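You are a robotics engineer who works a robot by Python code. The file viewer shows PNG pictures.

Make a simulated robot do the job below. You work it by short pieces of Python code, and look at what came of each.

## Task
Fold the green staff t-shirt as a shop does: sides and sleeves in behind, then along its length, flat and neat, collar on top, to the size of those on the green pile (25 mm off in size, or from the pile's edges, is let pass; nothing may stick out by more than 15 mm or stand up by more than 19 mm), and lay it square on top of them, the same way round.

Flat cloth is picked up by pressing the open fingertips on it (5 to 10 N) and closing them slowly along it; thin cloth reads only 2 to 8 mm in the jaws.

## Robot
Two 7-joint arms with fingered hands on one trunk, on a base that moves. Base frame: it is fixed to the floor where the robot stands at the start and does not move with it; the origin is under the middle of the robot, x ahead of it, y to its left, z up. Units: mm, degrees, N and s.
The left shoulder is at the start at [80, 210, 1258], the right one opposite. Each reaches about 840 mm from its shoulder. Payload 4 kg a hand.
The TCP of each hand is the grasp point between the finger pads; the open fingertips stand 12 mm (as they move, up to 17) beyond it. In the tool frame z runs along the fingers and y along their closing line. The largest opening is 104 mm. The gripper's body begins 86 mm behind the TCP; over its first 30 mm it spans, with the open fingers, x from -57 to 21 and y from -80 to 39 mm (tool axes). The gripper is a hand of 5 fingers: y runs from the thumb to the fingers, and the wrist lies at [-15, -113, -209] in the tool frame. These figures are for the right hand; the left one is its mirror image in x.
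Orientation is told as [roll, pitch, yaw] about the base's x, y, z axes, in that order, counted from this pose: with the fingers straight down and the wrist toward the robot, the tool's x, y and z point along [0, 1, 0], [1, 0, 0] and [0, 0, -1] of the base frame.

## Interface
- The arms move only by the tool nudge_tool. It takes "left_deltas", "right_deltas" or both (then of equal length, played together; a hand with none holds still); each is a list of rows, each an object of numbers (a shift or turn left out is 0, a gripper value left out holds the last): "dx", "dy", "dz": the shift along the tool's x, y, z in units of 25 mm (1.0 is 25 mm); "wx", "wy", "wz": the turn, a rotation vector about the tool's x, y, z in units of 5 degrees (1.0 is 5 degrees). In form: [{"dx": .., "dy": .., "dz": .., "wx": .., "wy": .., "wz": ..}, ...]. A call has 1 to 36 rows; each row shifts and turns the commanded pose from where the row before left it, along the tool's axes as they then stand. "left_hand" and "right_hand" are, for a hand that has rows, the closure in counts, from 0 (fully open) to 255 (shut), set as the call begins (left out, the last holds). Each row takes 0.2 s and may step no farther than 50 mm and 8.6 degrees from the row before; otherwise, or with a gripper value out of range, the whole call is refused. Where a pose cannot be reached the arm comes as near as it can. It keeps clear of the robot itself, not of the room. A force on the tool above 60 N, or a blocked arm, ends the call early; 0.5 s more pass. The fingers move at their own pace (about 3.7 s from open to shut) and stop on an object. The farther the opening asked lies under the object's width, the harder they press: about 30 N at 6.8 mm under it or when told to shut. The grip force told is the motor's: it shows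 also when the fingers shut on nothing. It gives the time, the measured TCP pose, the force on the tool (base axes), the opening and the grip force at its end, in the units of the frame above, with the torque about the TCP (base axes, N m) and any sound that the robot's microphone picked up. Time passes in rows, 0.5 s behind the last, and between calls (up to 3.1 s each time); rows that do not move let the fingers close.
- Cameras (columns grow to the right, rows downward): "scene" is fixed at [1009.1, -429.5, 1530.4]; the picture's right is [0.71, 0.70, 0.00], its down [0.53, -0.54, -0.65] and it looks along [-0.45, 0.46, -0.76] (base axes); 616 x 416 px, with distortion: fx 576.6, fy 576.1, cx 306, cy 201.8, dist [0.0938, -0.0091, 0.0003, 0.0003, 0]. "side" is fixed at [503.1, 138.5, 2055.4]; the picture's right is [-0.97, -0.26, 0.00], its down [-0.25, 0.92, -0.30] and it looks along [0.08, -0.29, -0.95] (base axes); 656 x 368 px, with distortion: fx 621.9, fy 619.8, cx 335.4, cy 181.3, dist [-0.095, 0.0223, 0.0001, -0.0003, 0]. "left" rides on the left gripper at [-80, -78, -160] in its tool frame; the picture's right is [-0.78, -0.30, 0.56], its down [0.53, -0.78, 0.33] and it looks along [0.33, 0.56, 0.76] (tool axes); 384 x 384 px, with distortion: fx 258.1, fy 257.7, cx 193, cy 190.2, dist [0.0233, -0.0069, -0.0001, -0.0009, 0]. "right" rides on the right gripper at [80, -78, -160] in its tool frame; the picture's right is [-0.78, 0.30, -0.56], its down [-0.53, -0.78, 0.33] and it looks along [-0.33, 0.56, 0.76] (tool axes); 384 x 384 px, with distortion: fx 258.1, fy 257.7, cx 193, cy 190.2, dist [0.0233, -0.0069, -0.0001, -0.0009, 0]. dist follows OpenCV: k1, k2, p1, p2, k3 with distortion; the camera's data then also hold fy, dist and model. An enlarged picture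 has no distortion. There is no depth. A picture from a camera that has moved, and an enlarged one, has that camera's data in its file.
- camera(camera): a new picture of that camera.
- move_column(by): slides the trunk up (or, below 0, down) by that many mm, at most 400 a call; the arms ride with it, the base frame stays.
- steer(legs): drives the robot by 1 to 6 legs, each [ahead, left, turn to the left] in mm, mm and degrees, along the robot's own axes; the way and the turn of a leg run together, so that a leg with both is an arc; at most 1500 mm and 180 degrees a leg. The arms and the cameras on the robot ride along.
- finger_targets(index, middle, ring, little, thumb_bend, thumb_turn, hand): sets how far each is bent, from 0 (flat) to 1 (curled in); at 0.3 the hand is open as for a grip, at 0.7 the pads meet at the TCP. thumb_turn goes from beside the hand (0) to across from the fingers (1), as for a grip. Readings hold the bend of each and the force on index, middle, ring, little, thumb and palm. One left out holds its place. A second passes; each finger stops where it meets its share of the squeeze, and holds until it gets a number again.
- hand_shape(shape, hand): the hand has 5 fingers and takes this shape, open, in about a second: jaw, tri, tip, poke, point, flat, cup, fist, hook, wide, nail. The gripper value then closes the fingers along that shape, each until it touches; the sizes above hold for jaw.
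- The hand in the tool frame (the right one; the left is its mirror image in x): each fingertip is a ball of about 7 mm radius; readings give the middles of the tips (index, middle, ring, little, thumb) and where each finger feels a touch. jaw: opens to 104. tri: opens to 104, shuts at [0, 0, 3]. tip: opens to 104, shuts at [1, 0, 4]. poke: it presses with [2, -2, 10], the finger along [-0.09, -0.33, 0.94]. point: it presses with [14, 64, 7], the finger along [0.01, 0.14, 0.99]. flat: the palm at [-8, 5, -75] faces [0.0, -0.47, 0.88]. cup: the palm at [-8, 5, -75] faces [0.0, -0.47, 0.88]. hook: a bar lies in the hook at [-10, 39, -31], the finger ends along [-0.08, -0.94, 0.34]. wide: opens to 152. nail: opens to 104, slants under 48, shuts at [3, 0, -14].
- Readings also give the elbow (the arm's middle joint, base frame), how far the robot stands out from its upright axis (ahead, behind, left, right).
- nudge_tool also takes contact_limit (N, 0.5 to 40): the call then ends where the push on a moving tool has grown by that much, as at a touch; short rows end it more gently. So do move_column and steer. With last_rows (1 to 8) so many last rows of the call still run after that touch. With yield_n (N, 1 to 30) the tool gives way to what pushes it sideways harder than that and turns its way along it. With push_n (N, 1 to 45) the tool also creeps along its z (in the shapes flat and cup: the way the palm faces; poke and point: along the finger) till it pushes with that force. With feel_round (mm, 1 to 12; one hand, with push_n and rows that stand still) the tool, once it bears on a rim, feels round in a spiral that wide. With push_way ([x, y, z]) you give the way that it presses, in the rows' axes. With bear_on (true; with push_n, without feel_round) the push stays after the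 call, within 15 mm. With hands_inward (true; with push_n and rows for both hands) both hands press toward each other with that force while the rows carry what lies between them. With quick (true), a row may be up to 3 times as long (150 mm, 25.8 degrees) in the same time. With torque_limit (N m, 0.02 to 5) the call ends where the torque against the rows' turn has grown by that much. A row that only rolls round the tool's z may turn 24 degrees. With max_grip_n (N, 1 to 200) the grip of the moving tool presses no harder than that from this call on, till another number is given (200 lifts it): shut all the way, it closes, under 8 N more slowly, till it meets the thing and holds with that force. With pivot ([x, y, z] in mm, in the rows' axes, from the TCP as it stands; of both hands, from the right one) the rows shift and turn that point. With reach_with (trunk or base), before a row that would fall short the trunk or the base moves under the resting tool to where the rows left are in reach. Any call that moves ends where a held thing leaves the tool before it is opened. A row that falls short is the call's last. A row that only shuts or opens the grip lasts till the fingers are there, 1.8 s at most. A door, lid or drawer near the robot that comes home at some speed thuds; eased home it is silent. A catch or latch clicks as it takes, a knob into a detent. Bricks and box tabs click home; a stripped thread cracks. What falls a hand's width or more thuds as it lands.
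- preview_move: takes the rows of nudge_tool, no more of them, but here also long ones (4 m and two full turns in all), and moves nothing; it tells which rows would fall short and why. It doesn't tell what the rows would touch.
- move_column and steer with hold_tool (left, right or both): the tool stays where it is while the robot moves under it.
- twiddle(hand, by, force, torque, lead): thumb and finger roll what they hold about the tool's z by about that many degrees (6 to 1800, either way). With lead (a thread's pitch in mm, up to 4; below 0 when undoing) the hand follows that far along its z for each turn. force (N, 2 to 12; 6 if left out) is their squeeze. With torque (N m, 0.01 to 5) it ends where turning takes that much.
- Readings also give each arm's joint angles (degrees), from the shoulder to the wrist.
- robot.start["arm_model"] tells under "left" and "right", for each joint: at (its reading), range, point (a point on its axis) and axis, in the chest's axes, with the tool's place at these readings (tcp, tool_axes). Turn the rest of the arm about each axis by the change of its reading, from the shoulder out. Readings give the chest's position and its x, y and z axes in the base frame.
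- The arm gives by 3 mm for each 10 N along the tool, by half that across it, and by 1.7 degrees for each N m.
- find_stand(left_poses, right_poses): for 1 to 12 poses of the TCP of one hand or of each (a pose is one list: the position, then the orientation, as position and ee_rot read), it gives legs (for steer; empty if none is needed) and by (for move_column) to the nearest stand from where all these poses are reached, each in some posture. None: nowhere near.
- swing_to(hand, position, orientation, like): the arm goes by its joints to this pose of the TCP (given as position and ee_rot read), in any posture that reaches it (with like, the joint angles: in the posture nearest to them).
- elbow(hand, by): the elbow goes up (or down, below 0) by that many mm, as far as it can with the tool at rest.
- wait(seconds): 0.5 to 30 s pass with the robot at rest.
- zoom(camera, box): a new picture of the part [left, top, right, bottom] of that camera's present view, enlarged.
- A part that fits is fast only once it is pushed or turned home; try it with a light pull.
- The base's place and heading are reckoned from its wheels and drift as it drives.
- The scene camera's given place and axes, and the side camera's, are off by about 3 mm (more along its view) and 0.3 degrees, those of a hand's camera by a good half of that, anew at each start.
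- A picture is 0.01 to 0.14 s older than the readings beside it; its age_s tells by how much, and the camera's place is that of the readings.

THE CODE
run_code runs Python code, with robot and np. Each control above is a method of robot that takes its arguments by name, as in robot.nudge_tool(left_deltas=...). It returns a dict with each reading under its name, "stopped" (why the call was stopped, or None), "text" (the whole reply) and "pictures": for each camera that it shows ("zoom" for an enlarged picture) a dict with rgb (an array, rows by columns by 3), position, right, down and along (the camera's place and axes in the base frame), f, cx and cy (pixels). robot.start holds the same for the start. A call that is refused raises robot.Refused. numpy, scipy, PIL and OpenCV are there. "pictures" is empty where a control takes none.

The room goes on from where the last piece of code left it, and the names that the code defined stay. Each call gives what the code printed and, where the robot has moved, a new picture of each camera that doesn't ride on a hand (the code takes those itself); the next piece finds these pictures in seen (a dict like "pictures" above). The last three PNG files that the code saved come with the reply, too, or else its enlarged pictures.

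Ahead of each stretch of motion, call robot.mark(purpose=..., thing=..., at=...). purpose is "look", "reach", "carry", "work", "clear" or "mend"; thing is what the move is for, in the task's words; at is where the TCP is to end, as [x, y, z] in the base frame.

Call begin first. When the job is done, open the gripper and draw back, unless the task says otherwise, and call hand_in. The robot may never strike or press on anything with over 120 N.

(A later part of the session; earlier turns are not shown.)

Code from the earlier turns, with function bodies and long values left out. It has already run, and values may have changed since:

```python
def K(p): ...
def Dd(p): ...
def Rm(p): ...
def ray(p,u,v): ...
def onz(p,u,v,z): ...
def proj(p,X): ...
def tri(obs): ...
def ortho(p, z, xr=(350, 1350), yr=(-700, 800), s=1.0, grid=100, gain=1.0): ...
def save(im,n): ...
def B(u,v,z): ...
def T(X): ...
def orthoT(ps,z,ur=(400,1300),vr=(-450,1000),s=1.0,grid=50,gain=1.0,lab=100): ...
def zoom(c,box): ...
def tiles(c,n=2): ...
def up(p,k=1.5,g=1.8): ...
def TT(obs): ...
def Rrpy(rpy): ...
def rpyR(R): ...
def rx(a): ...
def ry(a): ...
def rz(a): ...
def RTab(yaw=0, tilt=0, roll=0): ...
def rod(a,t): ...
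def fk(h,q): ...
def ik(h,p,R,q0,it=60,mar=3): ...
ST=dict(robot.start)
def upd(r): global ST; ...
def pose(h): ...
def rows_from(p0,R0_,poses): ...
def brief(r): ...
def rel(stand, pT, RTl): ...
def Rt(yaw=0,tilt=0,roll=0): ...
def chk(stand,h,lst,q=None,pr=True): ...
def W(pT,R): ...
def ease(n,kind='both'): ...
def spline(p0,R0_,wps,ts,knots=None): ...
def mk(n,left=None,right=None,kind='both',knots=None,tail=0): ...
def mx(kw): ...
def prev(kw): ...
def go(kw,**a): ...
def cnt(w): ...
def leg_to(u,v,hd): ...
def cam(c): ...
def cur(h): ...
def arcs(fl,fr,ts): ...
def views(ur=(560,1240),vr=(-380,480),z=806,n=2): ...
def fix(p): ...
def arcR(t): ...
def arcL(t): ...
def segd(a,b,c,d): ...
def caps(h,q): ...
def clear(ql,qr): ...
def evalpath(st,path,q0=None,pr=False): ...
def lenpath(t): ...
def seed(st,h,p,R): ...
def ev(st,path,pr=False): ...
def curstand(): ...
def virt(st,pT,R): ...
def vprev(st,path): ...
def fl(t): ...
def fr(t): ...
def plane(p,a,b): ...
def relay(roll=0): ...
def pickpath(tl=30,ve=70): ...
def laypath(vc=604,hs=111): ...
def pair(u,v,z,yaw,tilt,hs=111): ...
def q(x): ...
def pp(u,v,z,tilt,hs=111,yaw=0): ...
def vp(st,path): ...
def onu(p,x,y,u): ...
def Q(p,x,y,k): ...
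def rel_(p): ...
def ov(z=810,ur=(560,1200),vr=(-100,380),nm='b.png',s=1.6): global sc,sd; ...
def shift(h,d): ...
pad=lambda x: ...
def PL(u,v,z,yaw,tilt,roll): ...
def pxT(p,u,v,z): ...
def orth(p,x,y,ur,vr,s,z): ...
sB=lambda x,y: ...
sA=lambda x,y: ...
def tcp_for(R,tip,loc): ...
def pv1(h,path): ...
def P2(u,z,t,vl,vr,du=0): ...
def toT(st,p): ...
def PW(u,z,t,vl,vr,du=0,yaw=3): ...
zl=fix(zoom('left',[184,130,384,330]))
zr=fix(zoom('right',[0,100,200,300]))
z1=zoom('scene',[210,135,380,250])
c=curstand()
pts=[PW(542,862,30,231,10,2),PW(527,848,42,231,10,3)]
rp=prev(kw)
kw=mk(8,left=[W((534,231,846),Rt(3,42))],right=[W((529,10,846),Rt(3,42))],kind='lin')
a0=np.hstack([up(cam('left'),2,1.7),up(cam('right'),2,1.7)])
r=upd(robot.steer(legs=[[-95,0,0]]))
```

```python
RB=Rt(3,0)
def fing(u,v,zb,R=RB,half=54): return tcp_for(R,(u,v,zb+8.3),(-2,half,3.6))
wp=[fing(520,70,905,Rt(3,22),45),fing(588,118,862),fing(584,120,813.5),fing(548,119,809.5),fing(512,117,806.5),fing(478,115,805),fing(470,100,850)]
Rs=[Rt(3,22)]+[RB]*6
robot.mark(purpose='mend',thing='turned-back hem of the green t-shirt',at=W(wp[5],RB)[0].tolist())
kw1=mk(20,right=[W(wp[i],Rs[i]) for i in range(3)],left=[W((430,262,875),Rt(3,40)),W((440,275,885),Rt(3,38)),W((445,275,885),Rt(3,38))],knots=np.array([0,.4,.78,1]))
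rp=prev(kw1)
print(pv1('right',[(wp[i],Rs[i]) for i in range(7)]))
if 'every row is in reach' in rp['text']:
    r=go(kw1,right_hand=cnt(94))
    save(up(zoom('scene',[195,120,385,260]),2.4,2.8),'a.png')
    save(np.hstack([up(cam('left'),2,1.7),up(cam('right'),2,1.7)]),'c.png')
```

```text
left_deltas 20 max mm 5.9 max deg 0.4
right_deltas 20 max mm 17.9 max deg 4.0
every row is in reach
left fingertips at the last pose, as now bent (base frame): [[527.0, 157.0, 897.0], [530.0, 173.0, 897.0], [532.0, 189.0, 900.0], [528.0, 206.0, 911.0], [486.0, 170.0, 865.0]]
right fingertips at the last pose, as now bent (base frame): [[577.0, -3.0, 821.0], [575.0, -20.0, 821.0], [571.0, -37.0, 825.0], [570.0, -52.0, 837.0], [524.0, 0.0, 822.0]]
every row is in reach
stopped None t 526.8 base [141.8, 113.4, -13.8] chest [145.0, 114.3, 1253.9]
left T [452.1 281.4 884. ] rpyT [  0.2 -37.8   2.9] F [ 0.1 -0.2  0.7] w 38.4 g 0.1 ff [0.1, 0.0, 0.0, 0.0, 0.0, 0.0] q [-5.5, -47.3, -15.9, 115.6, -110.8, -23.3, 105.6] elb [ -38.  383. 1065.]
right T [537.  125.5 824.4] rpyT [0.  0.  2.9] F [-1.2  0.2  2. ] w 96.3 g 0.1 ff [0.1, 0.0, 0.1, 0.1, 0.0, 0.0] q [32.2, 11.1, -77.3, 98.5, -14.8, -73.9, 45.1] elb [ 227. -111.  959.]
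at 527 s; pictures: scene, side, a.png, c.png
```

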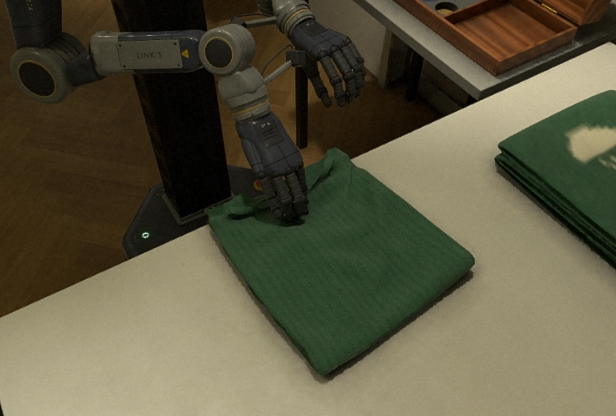

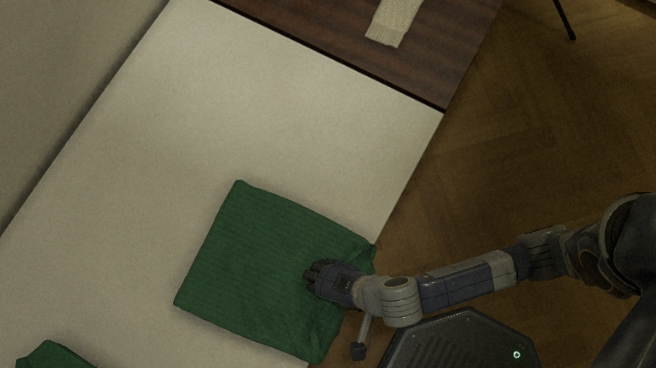

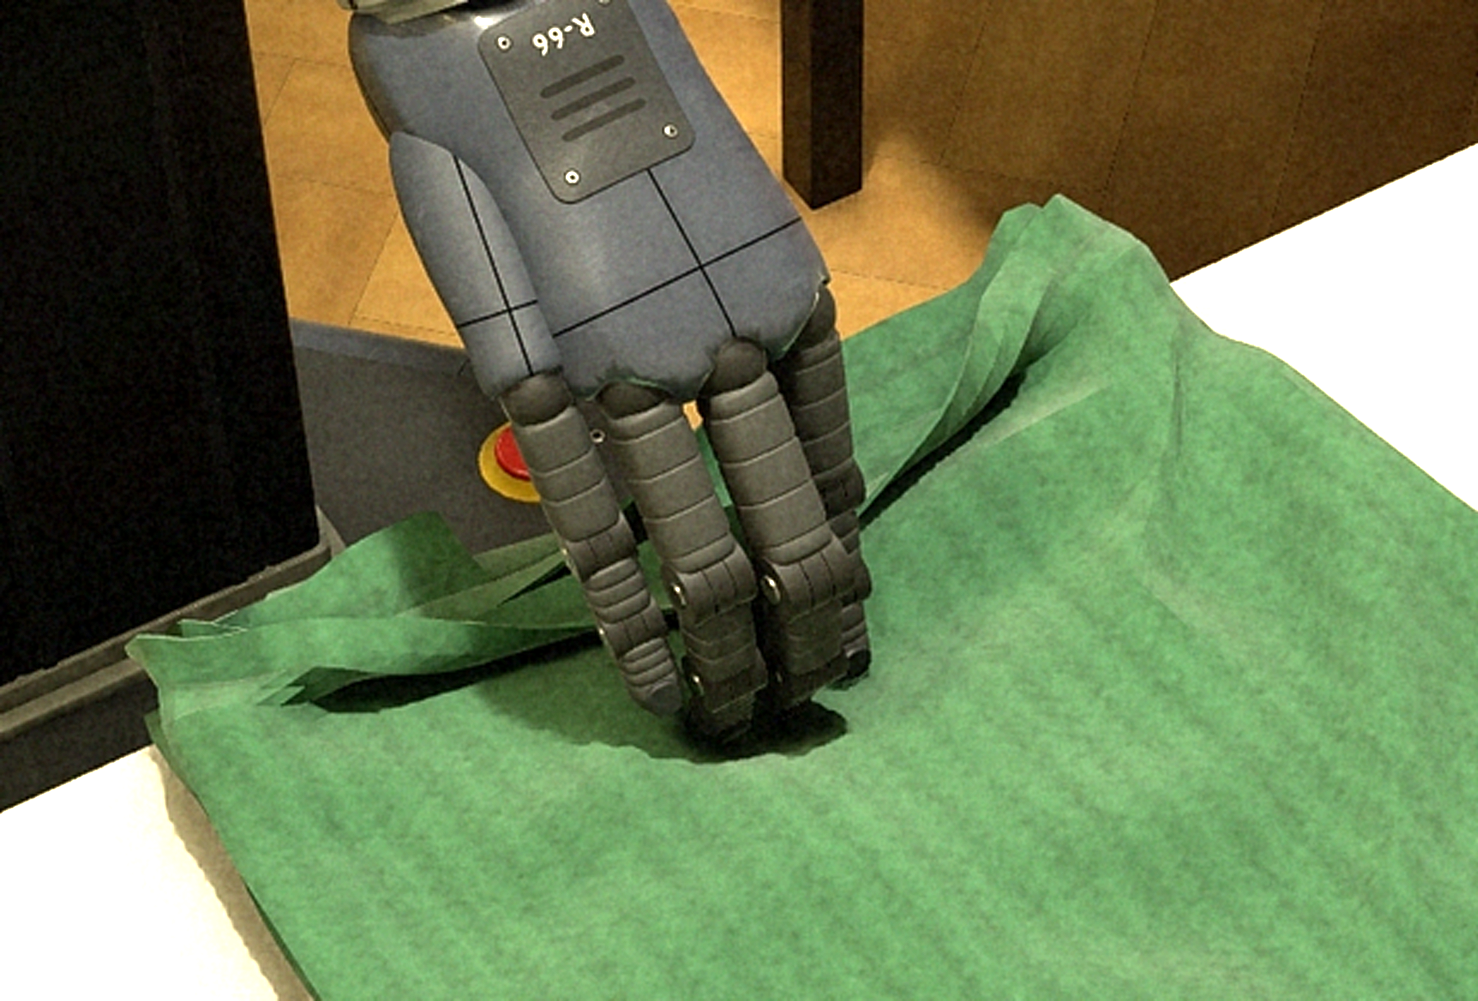

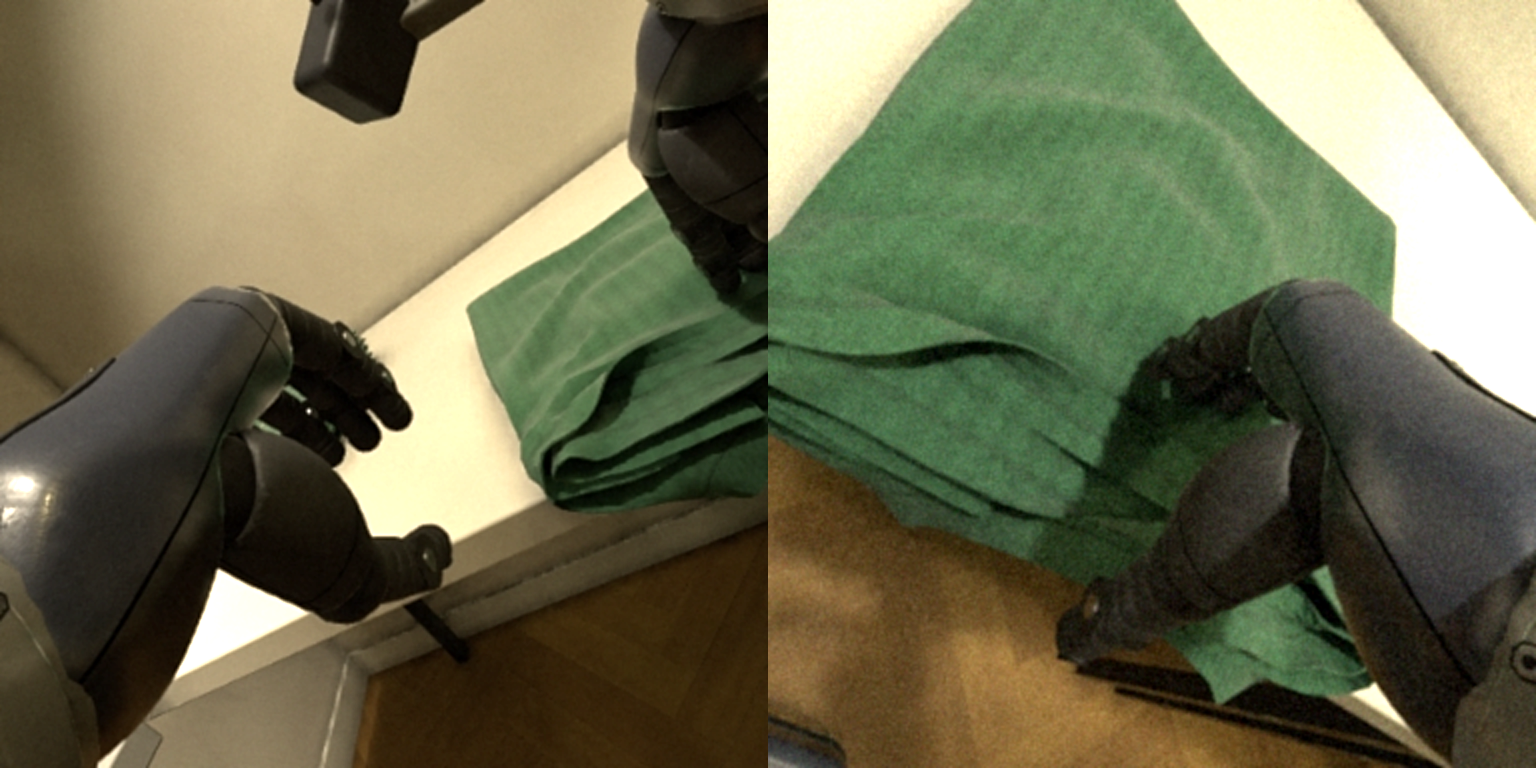

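```python
wp2=[fing(566,119.5,809.5),fing(540,118.5,807.5),fing(512,117,806),fing(482,115,805),fing(478,95,850)]
kw=mk(19,right=[W(p,RB) for p in wp2],kind='lin',knots=np.array([0,3,7,11,15,19])/19)
rp=prev(kw)
if 'every row is in reach' in rp['text']:
    r=go(kw)
    save(up(zoom('scene',[195,120,385,260]),2.4,2.8),'a.png')
    save(np.hstack([up(cam('left'),2,1.7),up(cam('right'),2,1.7)]),'c.png')
    ov(z=812,ur=(430,900),vr=(-80,380),s=1.7)
```

```text
right_deltas 19 max mm 18.1 max deg 0.0
every row is in reach
right fingertips at the last pose, as now bent (base frame): [[492.0, -7.0, 857.0], [491.0, -24.0, 858.0], [488.0, -41.0, 862.0], [485.0, -56.0, 879.0], [386.0, 6.0, 860.0]]
stopped None t 531.1 base [141.8, 113.4, -13.8] chest [144.3, 114.6, 1254.2]
left T [451.6 281.5 884.1] rpyT [  0.2 -37.9   2.9] F [ 0.  -0.2  1. ] w 38.4 g 0.1 ff [0.0, 0.0, 0.0, 0.0, 0.1, 0.0] q [-5.6, -47.2, -15.8, 115.6, -110.8, -23.3, 105.7] elb [ -38.  384. 1065.]
right T [428.  100.1 862.2] rpyT [ 0.  -0.1  2.9] F [-1.   0.2 -0.2] w 96.0 g 0.0 ff [0.0, 0.0, 0.0, 0.1, 0.1, 0.1] q [24.5, -31.0, -52.9, 120.5, -35.6, -64.1, 18.3] elb [  36.  -11. 1003.]
at 531 s; pictures: scene, side, a.png, c.png, b.png
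```

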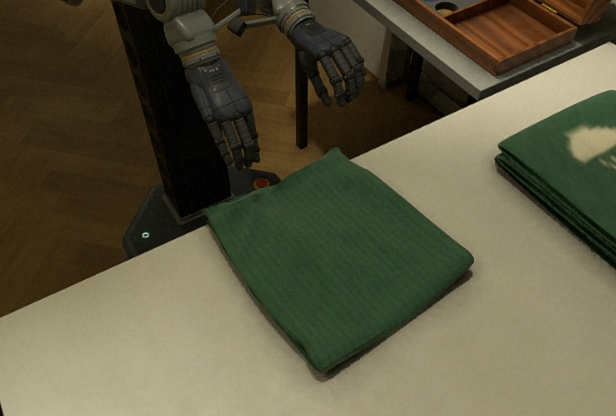

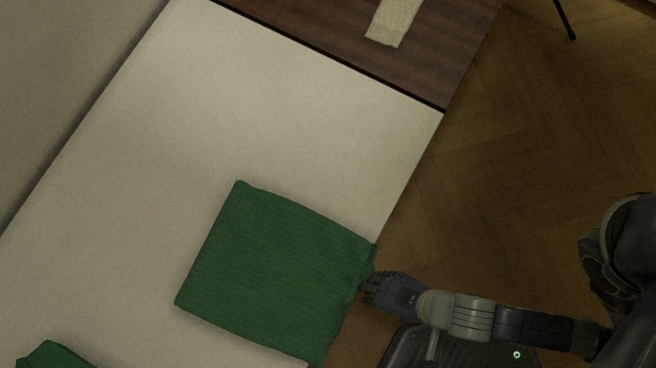

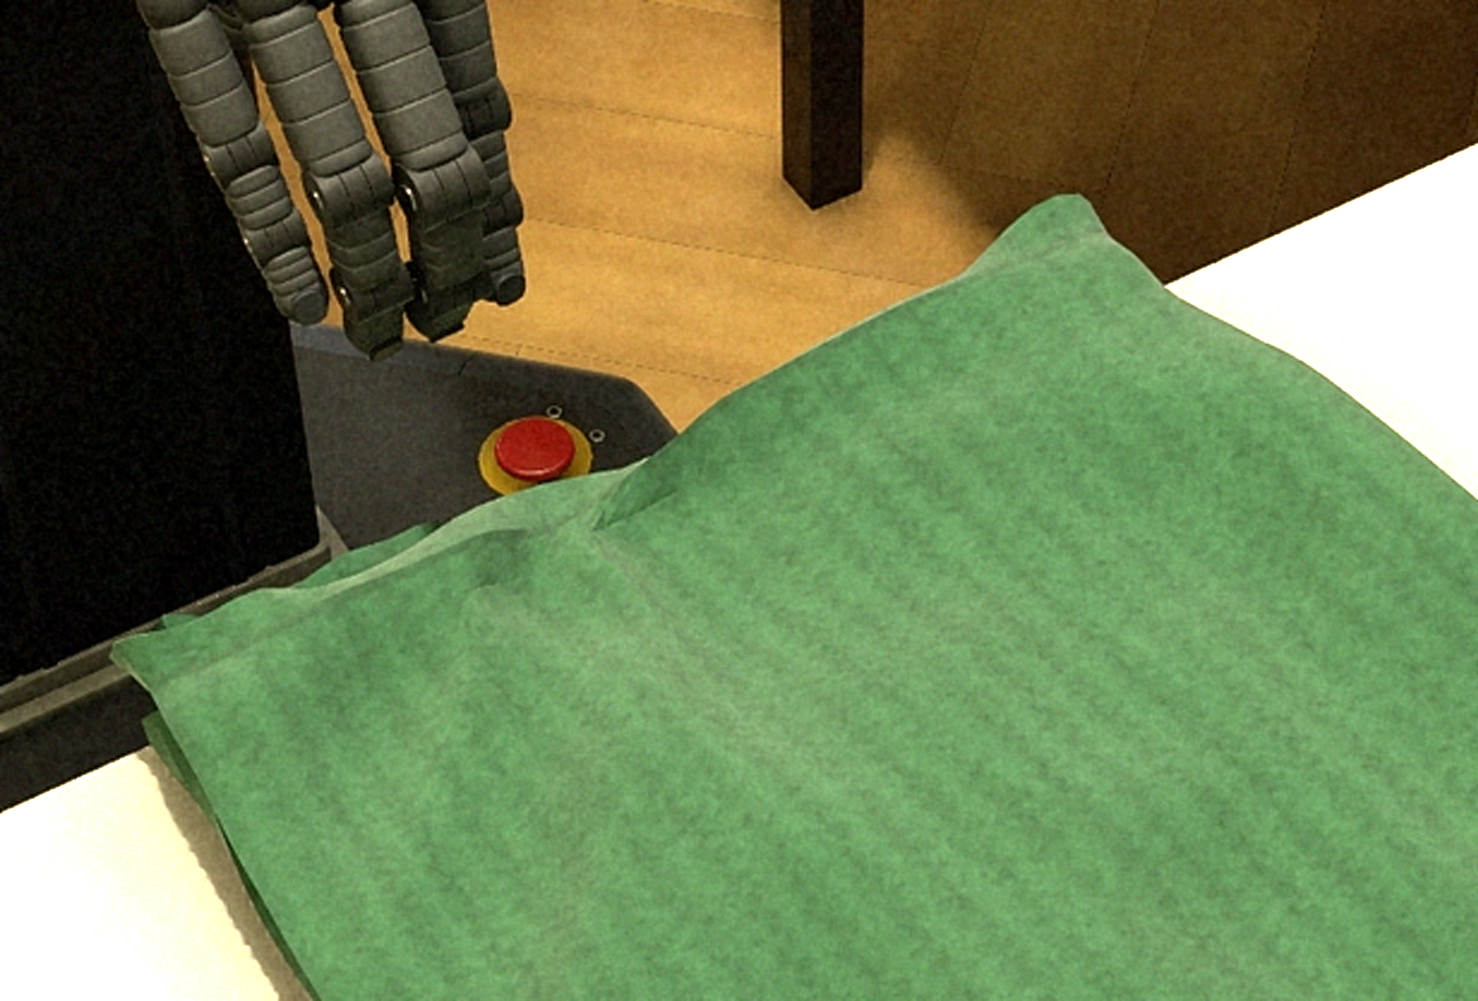

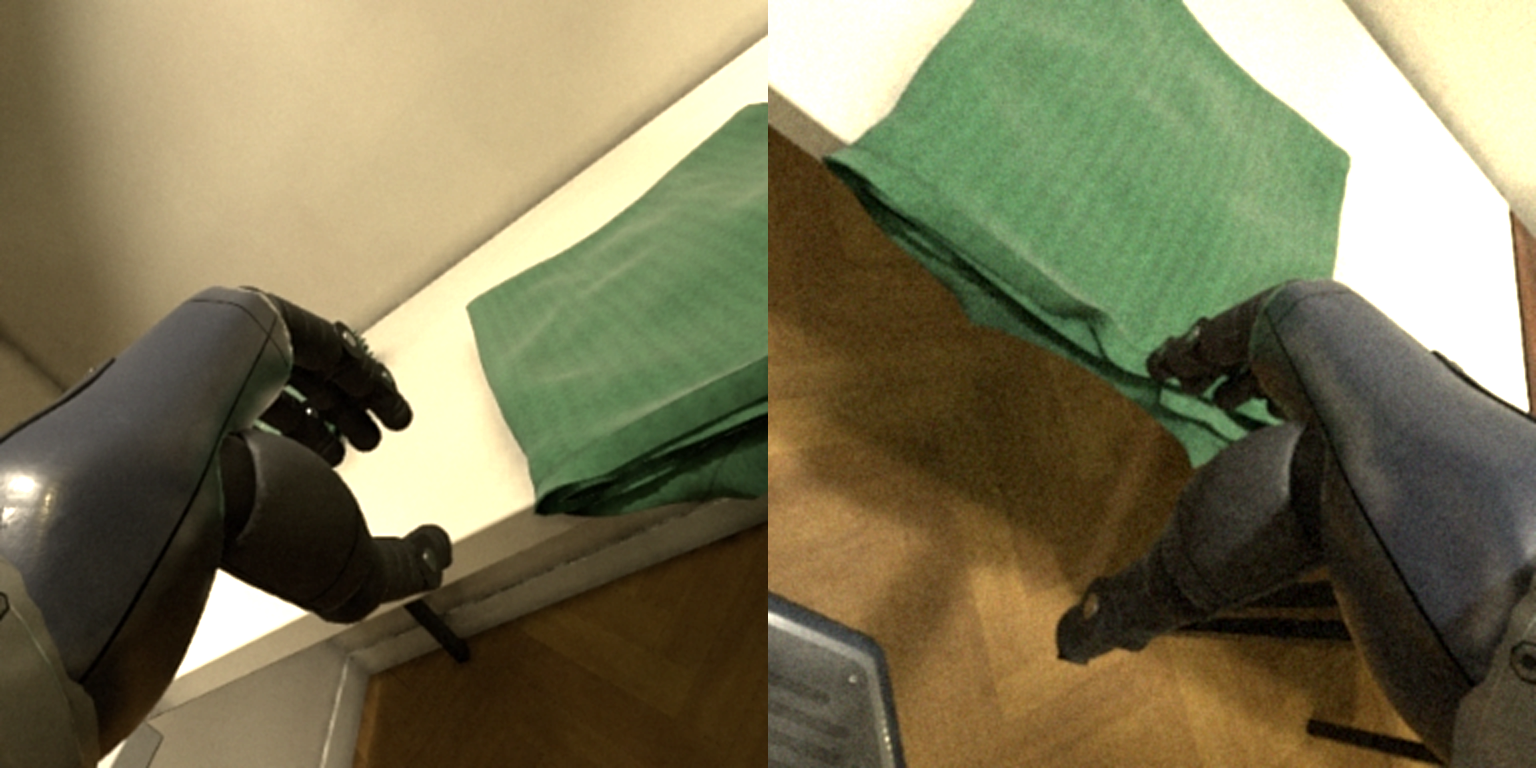

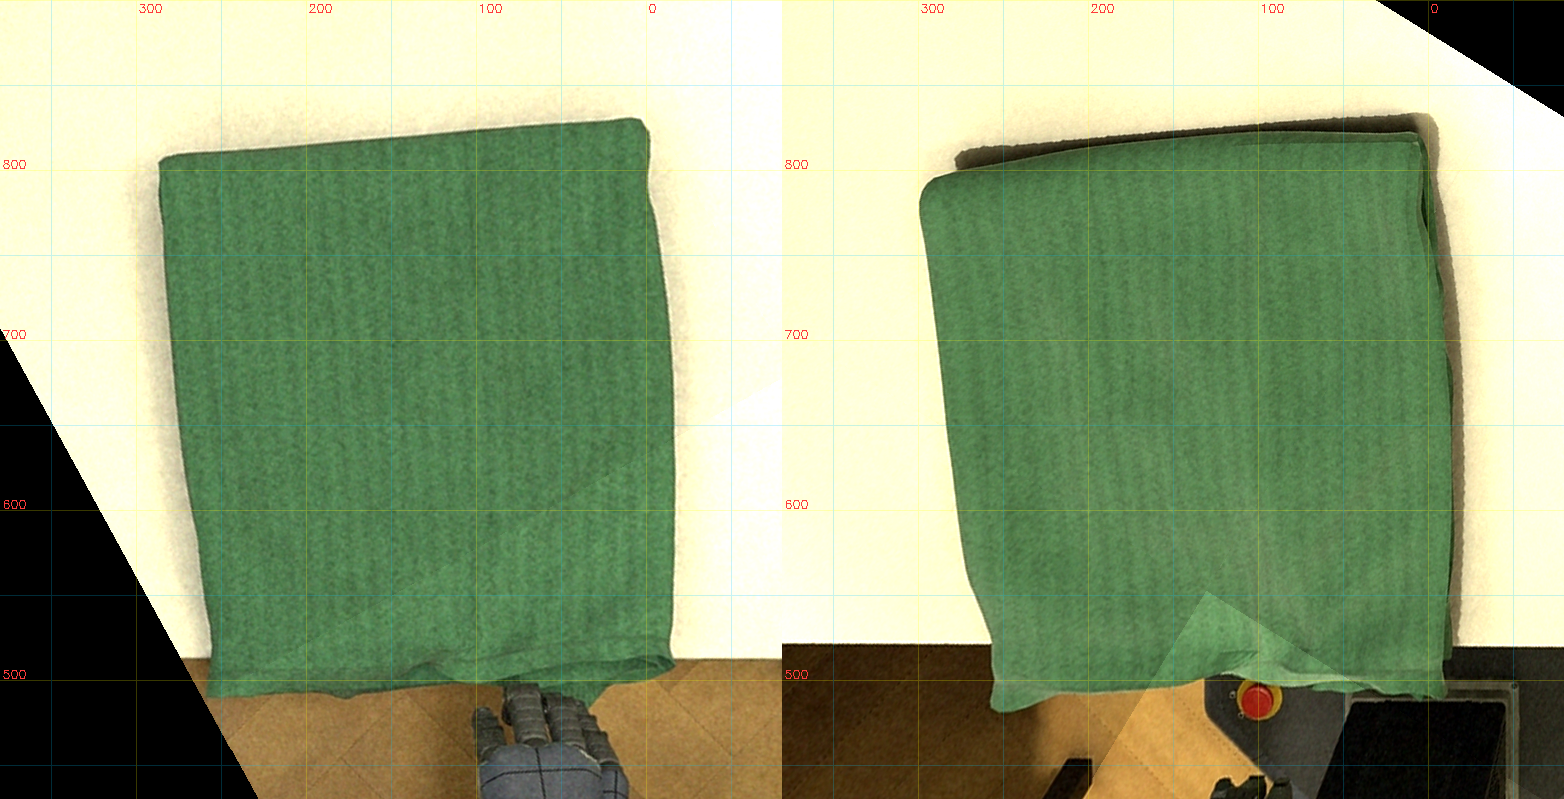

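```python
c=curstand(); print(c)
RC=Rt(2,35)
def fpos(u,v,z,R=RC,half=33): 
    p=tcp_for(R,(u,0,z),(0,half,3.5)); p[1]=v; return p
pre=[((fpos(520,240,870),RC),(fpos(520,40,872,Rt(2,22)),Rt(2,22))),((fpos(527,234,838),RC),(fpos(541,11,838),RC)),((fpos(527,234,812),RC),(fpos(541,11,812),RC)),((fpos(514,234,812),RC),(fpos(514,11,812),RC))]
def P3(u,z,t,vl=234,vr=11,yaw=0): return ((np.array([u,vl,z],float),Rt(yaw,t)),(np.array([u,vr,z],float),Rt(yaw,t)))
path=pre+[P3(506,808,35),P3(450,822,30),P3(405,840,24),P3(440,890,14),P3(510,912,4),P3(600,900,-4),P3(700,878,-8)]
print(vp(c,path))
d=-250
print(vp(c,path+[P3(1000+d,872,-8),P3(1020+d,825,-8),P3(1060+d,822,-2)]))
pl=fix(cam('left')); pr=fix(cam('right'))
save(np.hstack([orthoT([pl],800,ur=(460,640),vr=(180,400),s=3.5,gain=1.5,grid=20,lab=20),orthoT([pr],800,ur=(460,640),vr=(140,360),s=3.5,gain=1.5,grid=20,lab=20)]),'c.png')
```

```text
(np.float64(106.15895425620417), np.float64(137.56352910355443), -0.20000000000000107, 1254.2)
every row is in reach
every row is in reach
at 531 s; pictures: scene, side, c.png
```

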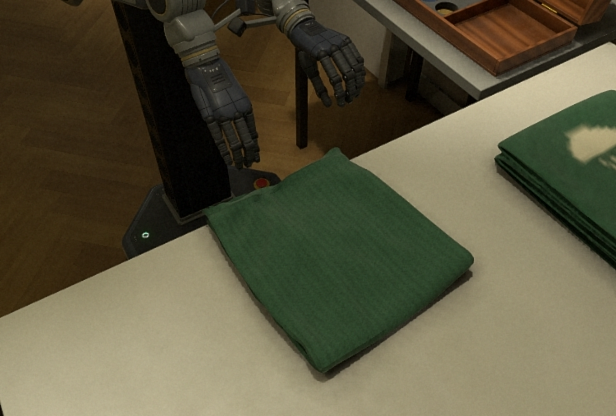

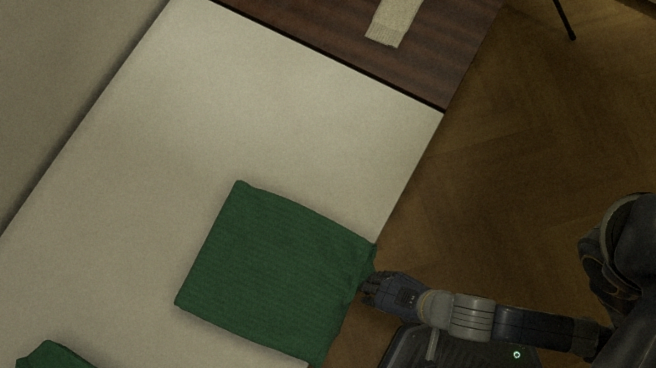

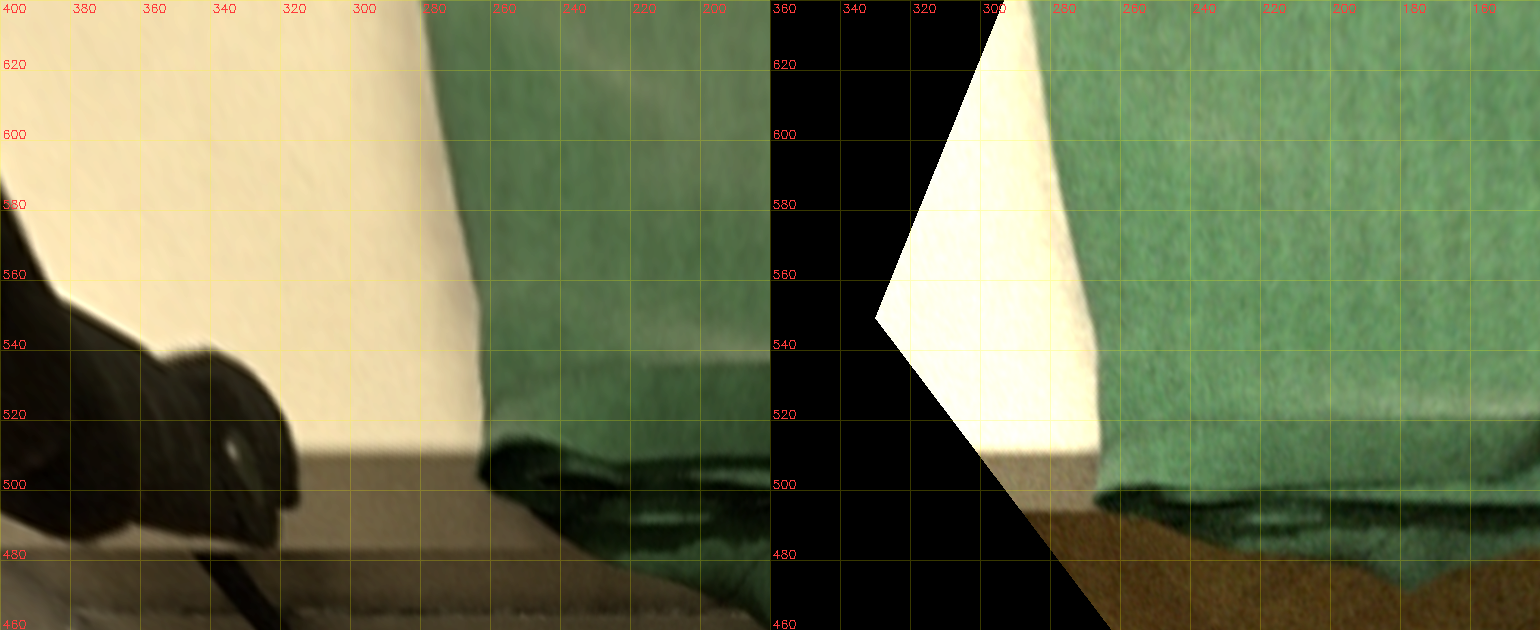

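```python
OFF=np.array([3,6,0.])
robot.mark(purpose='reach',thing='folded green t-shirt, shoulder corners with the hem',at=W((506,234,808),RC)[0].tolist())
kw=mk(16,left=[W(fpos(505,250,882),RC),W(fpos(525,236,858),RC),W(fpos(527,235,836),RC)],right=[W(fpos(505,50,880,Rt(2,18)),Rt(2,18)),W(fpos(537,14,860),RC),W(fpos(541,11,836),RC)],knots=np.array([0,.42,.8,1]))
rp=prev(kw)
if 'every row is in reach' in rp['text']:
    r=go(kw,left_hand=cnt(53),right_hand=cnt(53))
    save(np.hstack([up(zoom('left',[130,130,340,340]),2,2),up(zoom('right',[44,130,254,340]),2,2)]),'c.png')
    save(up(zoom('scene',[175,100,385,260]),2.4,2.8),'a.png')
```

```text
left_deltas 16 max mm 8.3 max deg 0.6
right_deltas 16 max mm 15.1 max deg 3.8
every row is in reach
left fingertips at the last pose, as now bent (base frame): [[566.0, 105.0, 832.0], [569.0, 122.0, 832.0], [572.0, 138.0, 835.0], [568.0, 155.0, 846.0], [524.0, 120.0, 802.0]]
right fingertips at the last pose, as now bent (base frame): [[551.0, -108.0, 845.0], [548.0, -125.0, 847.0], [543.0, -141.0, 851.0], [530.0, -154.0, 864.0], [462.0, -96.0, 786.0]]
stopped None t 534.7 base [141.8, 113.4, -13.8] chest [144.5, 114.3, 1254.6]
left T [501.1 241.  820.3] rpyT [ -0.3 -35.    2.4] F [1.1 1.  1.5] w 51.3 g 0.0 ff [0.1, 0.1, 0.1, 0.0, 0.0, 0.0] q [6.7, -33.0, -25.4, 99.4, -107.0, -21.2, 100.2] elb [  15.  343. 1013.]
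right T [515.1  17.5 819.7] rpyT [ -0.  -34.7   2. ] F [-0.  -2.   3.9] w 51.9 g 0.1 ff [0.1, 0.0, 0.1, 0.0, 0.0, 0.1] q [21.0, -34.7, -20.8, 101.0, -31.6, 3.3, 18.7] elb [  17.   -5. 1019.]
at 535 s; pictures: scene, side, c.png, a.png
```

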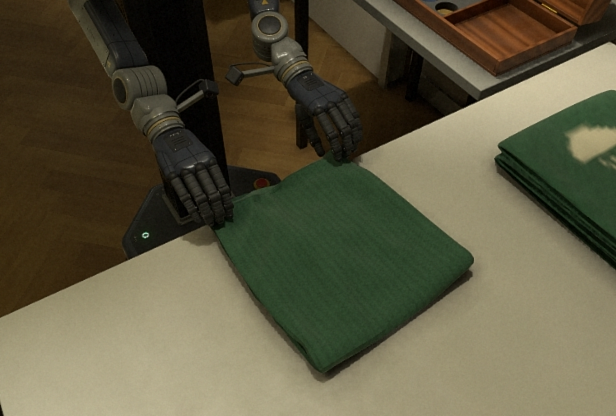

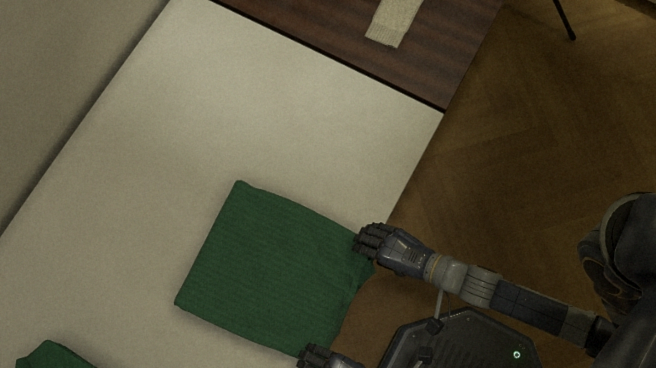

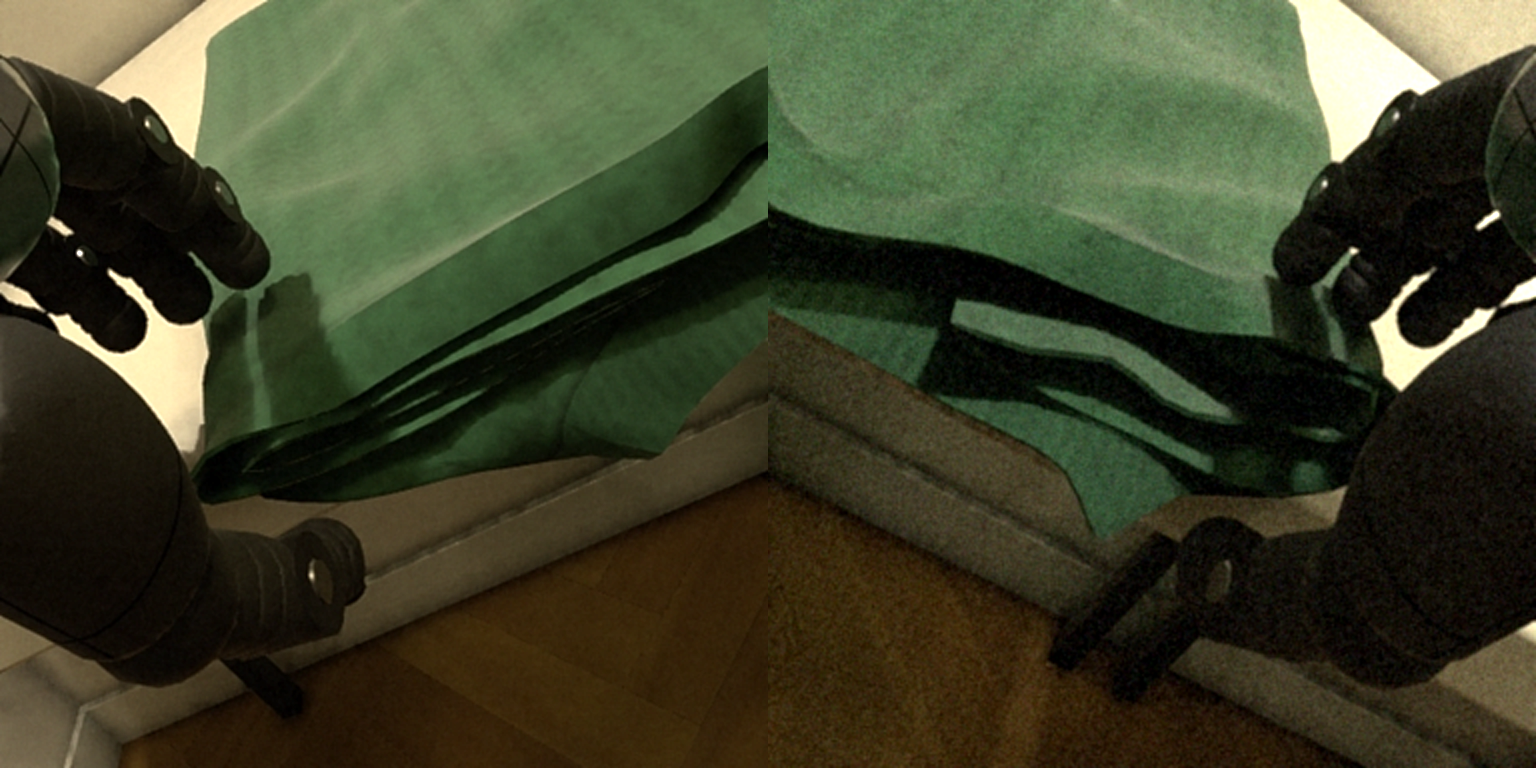

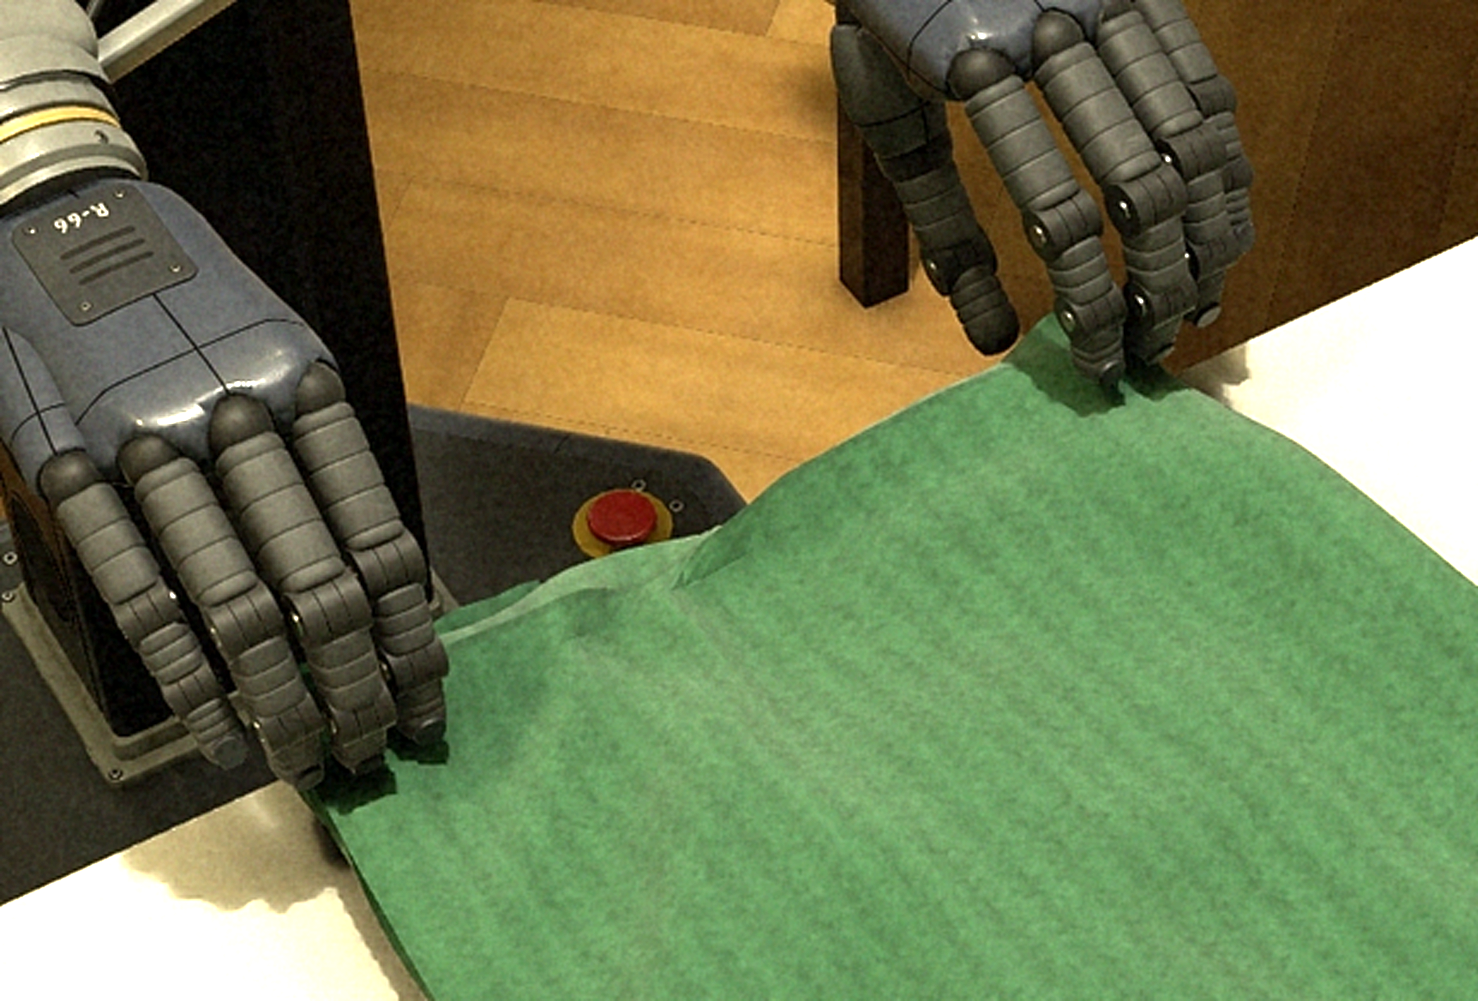

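```python
r=go(mk(6,left=[W(fpos(527,234,815),RC)],right=[W(fpos(541,11.5,815),RC)]))
down=(RC.T@np.array([0,0,-1.])).tolist()
rows=[{} for _ in range(6)]
r=go(dict(left_deltas=rows,right_deltas=rows),push_n=5.5,push_way=down); print(r.get('left_touch'),r.get('right_touch'))
a0=np.hstack([up(zoom('left',[130,130,340,340]),1.6,2),up(zoom('right',[44,130,254,340]),1.6,2)])
ok=min(r['left_wrist_force'][2],r['right_wrist_force'][2])>3.5
if ok:
    r=go(mk(7,left=[shift('left',(-11,0,0))],right=[shift('right',(-25,0,0))],kind='lin'),push_n=5.5,push_way=down)
a1=np.hstack([up(zoom('left',[130,130,340,340]),1.6,2),up(zoom('right',[44,130,254,340]),1.6,2)])
save(np.vstack([a0,a1]),'c.png')
ov(z=812,ur=(430,900),vr=(-80,380),s=1.7)
for h in ('left','right'):
    p,R=cur(h); print(h,[np.round(p+R@np.array(t),1).tolist() for t in np.array(ST[h+'_fingertips'])[[0,1,4]]])
```

```text
stopped None t 536.3 base [141.8, 113.4, -13.8] chest [144.1, 114.4, 1254.6]
left T [501.3 239.5 799.5] rpyT [  0.2 -35.4   1.6] F [0.3 1.1 3.3] w 51.9 g 0.0 ff [0.1, 0.0, 0.0, 0.0, 0.0, 0.0] q [1.6, -30.3, -23.2, 94.5, -111.0, -24.6, 107.4] elb [  26.  358. 1005.]
right T [515.4  17.  799.8] rpyT [ -0.1 -34.9   2. ] F [-0.6 -1.1  4.8] w 53.0 g 0.0 ff [0.0, 0.0, 0.0, 0.1, 0.0, 0.0] q [23.6, -33.7, -21.1, 96.4, -31.5, 7.2, 17.8] elb [  23.    2. 1016.]
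stopped None t 537.8 base [141.8, 113.4, -13.8] chest [144.0, 114.4, 1254.6]
left T [501.2 239.7 798.5] rpyT [  0.2 -35.5   1.6] F [0.4 1.  5.4] w 52.8 g 0.0 ff [0.0, 0.0, 0.1, 0.1, 0.1, 0.0] q [1.2, -30.1, -23.0, 94.2, -111.3, -24.8, 108.0] elb [  27.  359. 1005.]
right T [515.2  17.3 799.1] rpyT [ -0.1 -35.2   2.4] F [ 0.5 -1.7  6.4] w 52.6 g 0.0 ff [0.0, 0.0, 0.0, 0.1, 0.0, 0.1] q [23.1, -33.6, -20.7, 96.0, -31.4, 7.9, 17.9] elb [ 2.300e+01 -1.000e+00  1.015e+03]
None None
stopped None t 539.8 base [141.8, 113.4, -13.8] chest [144.1, 114.4, 1254.6]
left T [490.6 239.4 797.5] rpyT [  0.1 -35.7   1.7] F [2.7 0.8 6.2] w 53.0 g 0.1 ff [0.0, 0.1, 0.1, 0.0, 0.0, 0.0] q [-1.3, -31.5, -22.2, 94.4, -113.0, -26.8, 110.5] elb [  21.  366. 1008.]
right T [490.3  16.4 798.9] rpyT [ -0.1 -35.2   2.4] F [1.  0.4 5.2] w 52.6 g 0.0 ff [0.0, 0.0, 0.1, 0.0, 0.0, 0.0] q [22.0, -38.1, -18.3, 97.6, -31.5, 11.2, 17.2] elb [   5.    4. 1030.]
left [[518.2, 229.2, 813.3], [516.7, 245.3, 814.0], [462.7, 232.8, 775.3]]
right [[517.4, 18.3, 814.8], [518.0, 0.6, 815.9], [461.2, 9.0, 776.8]]
at 540 s; pictures: scene, side, c.png, b.png
```

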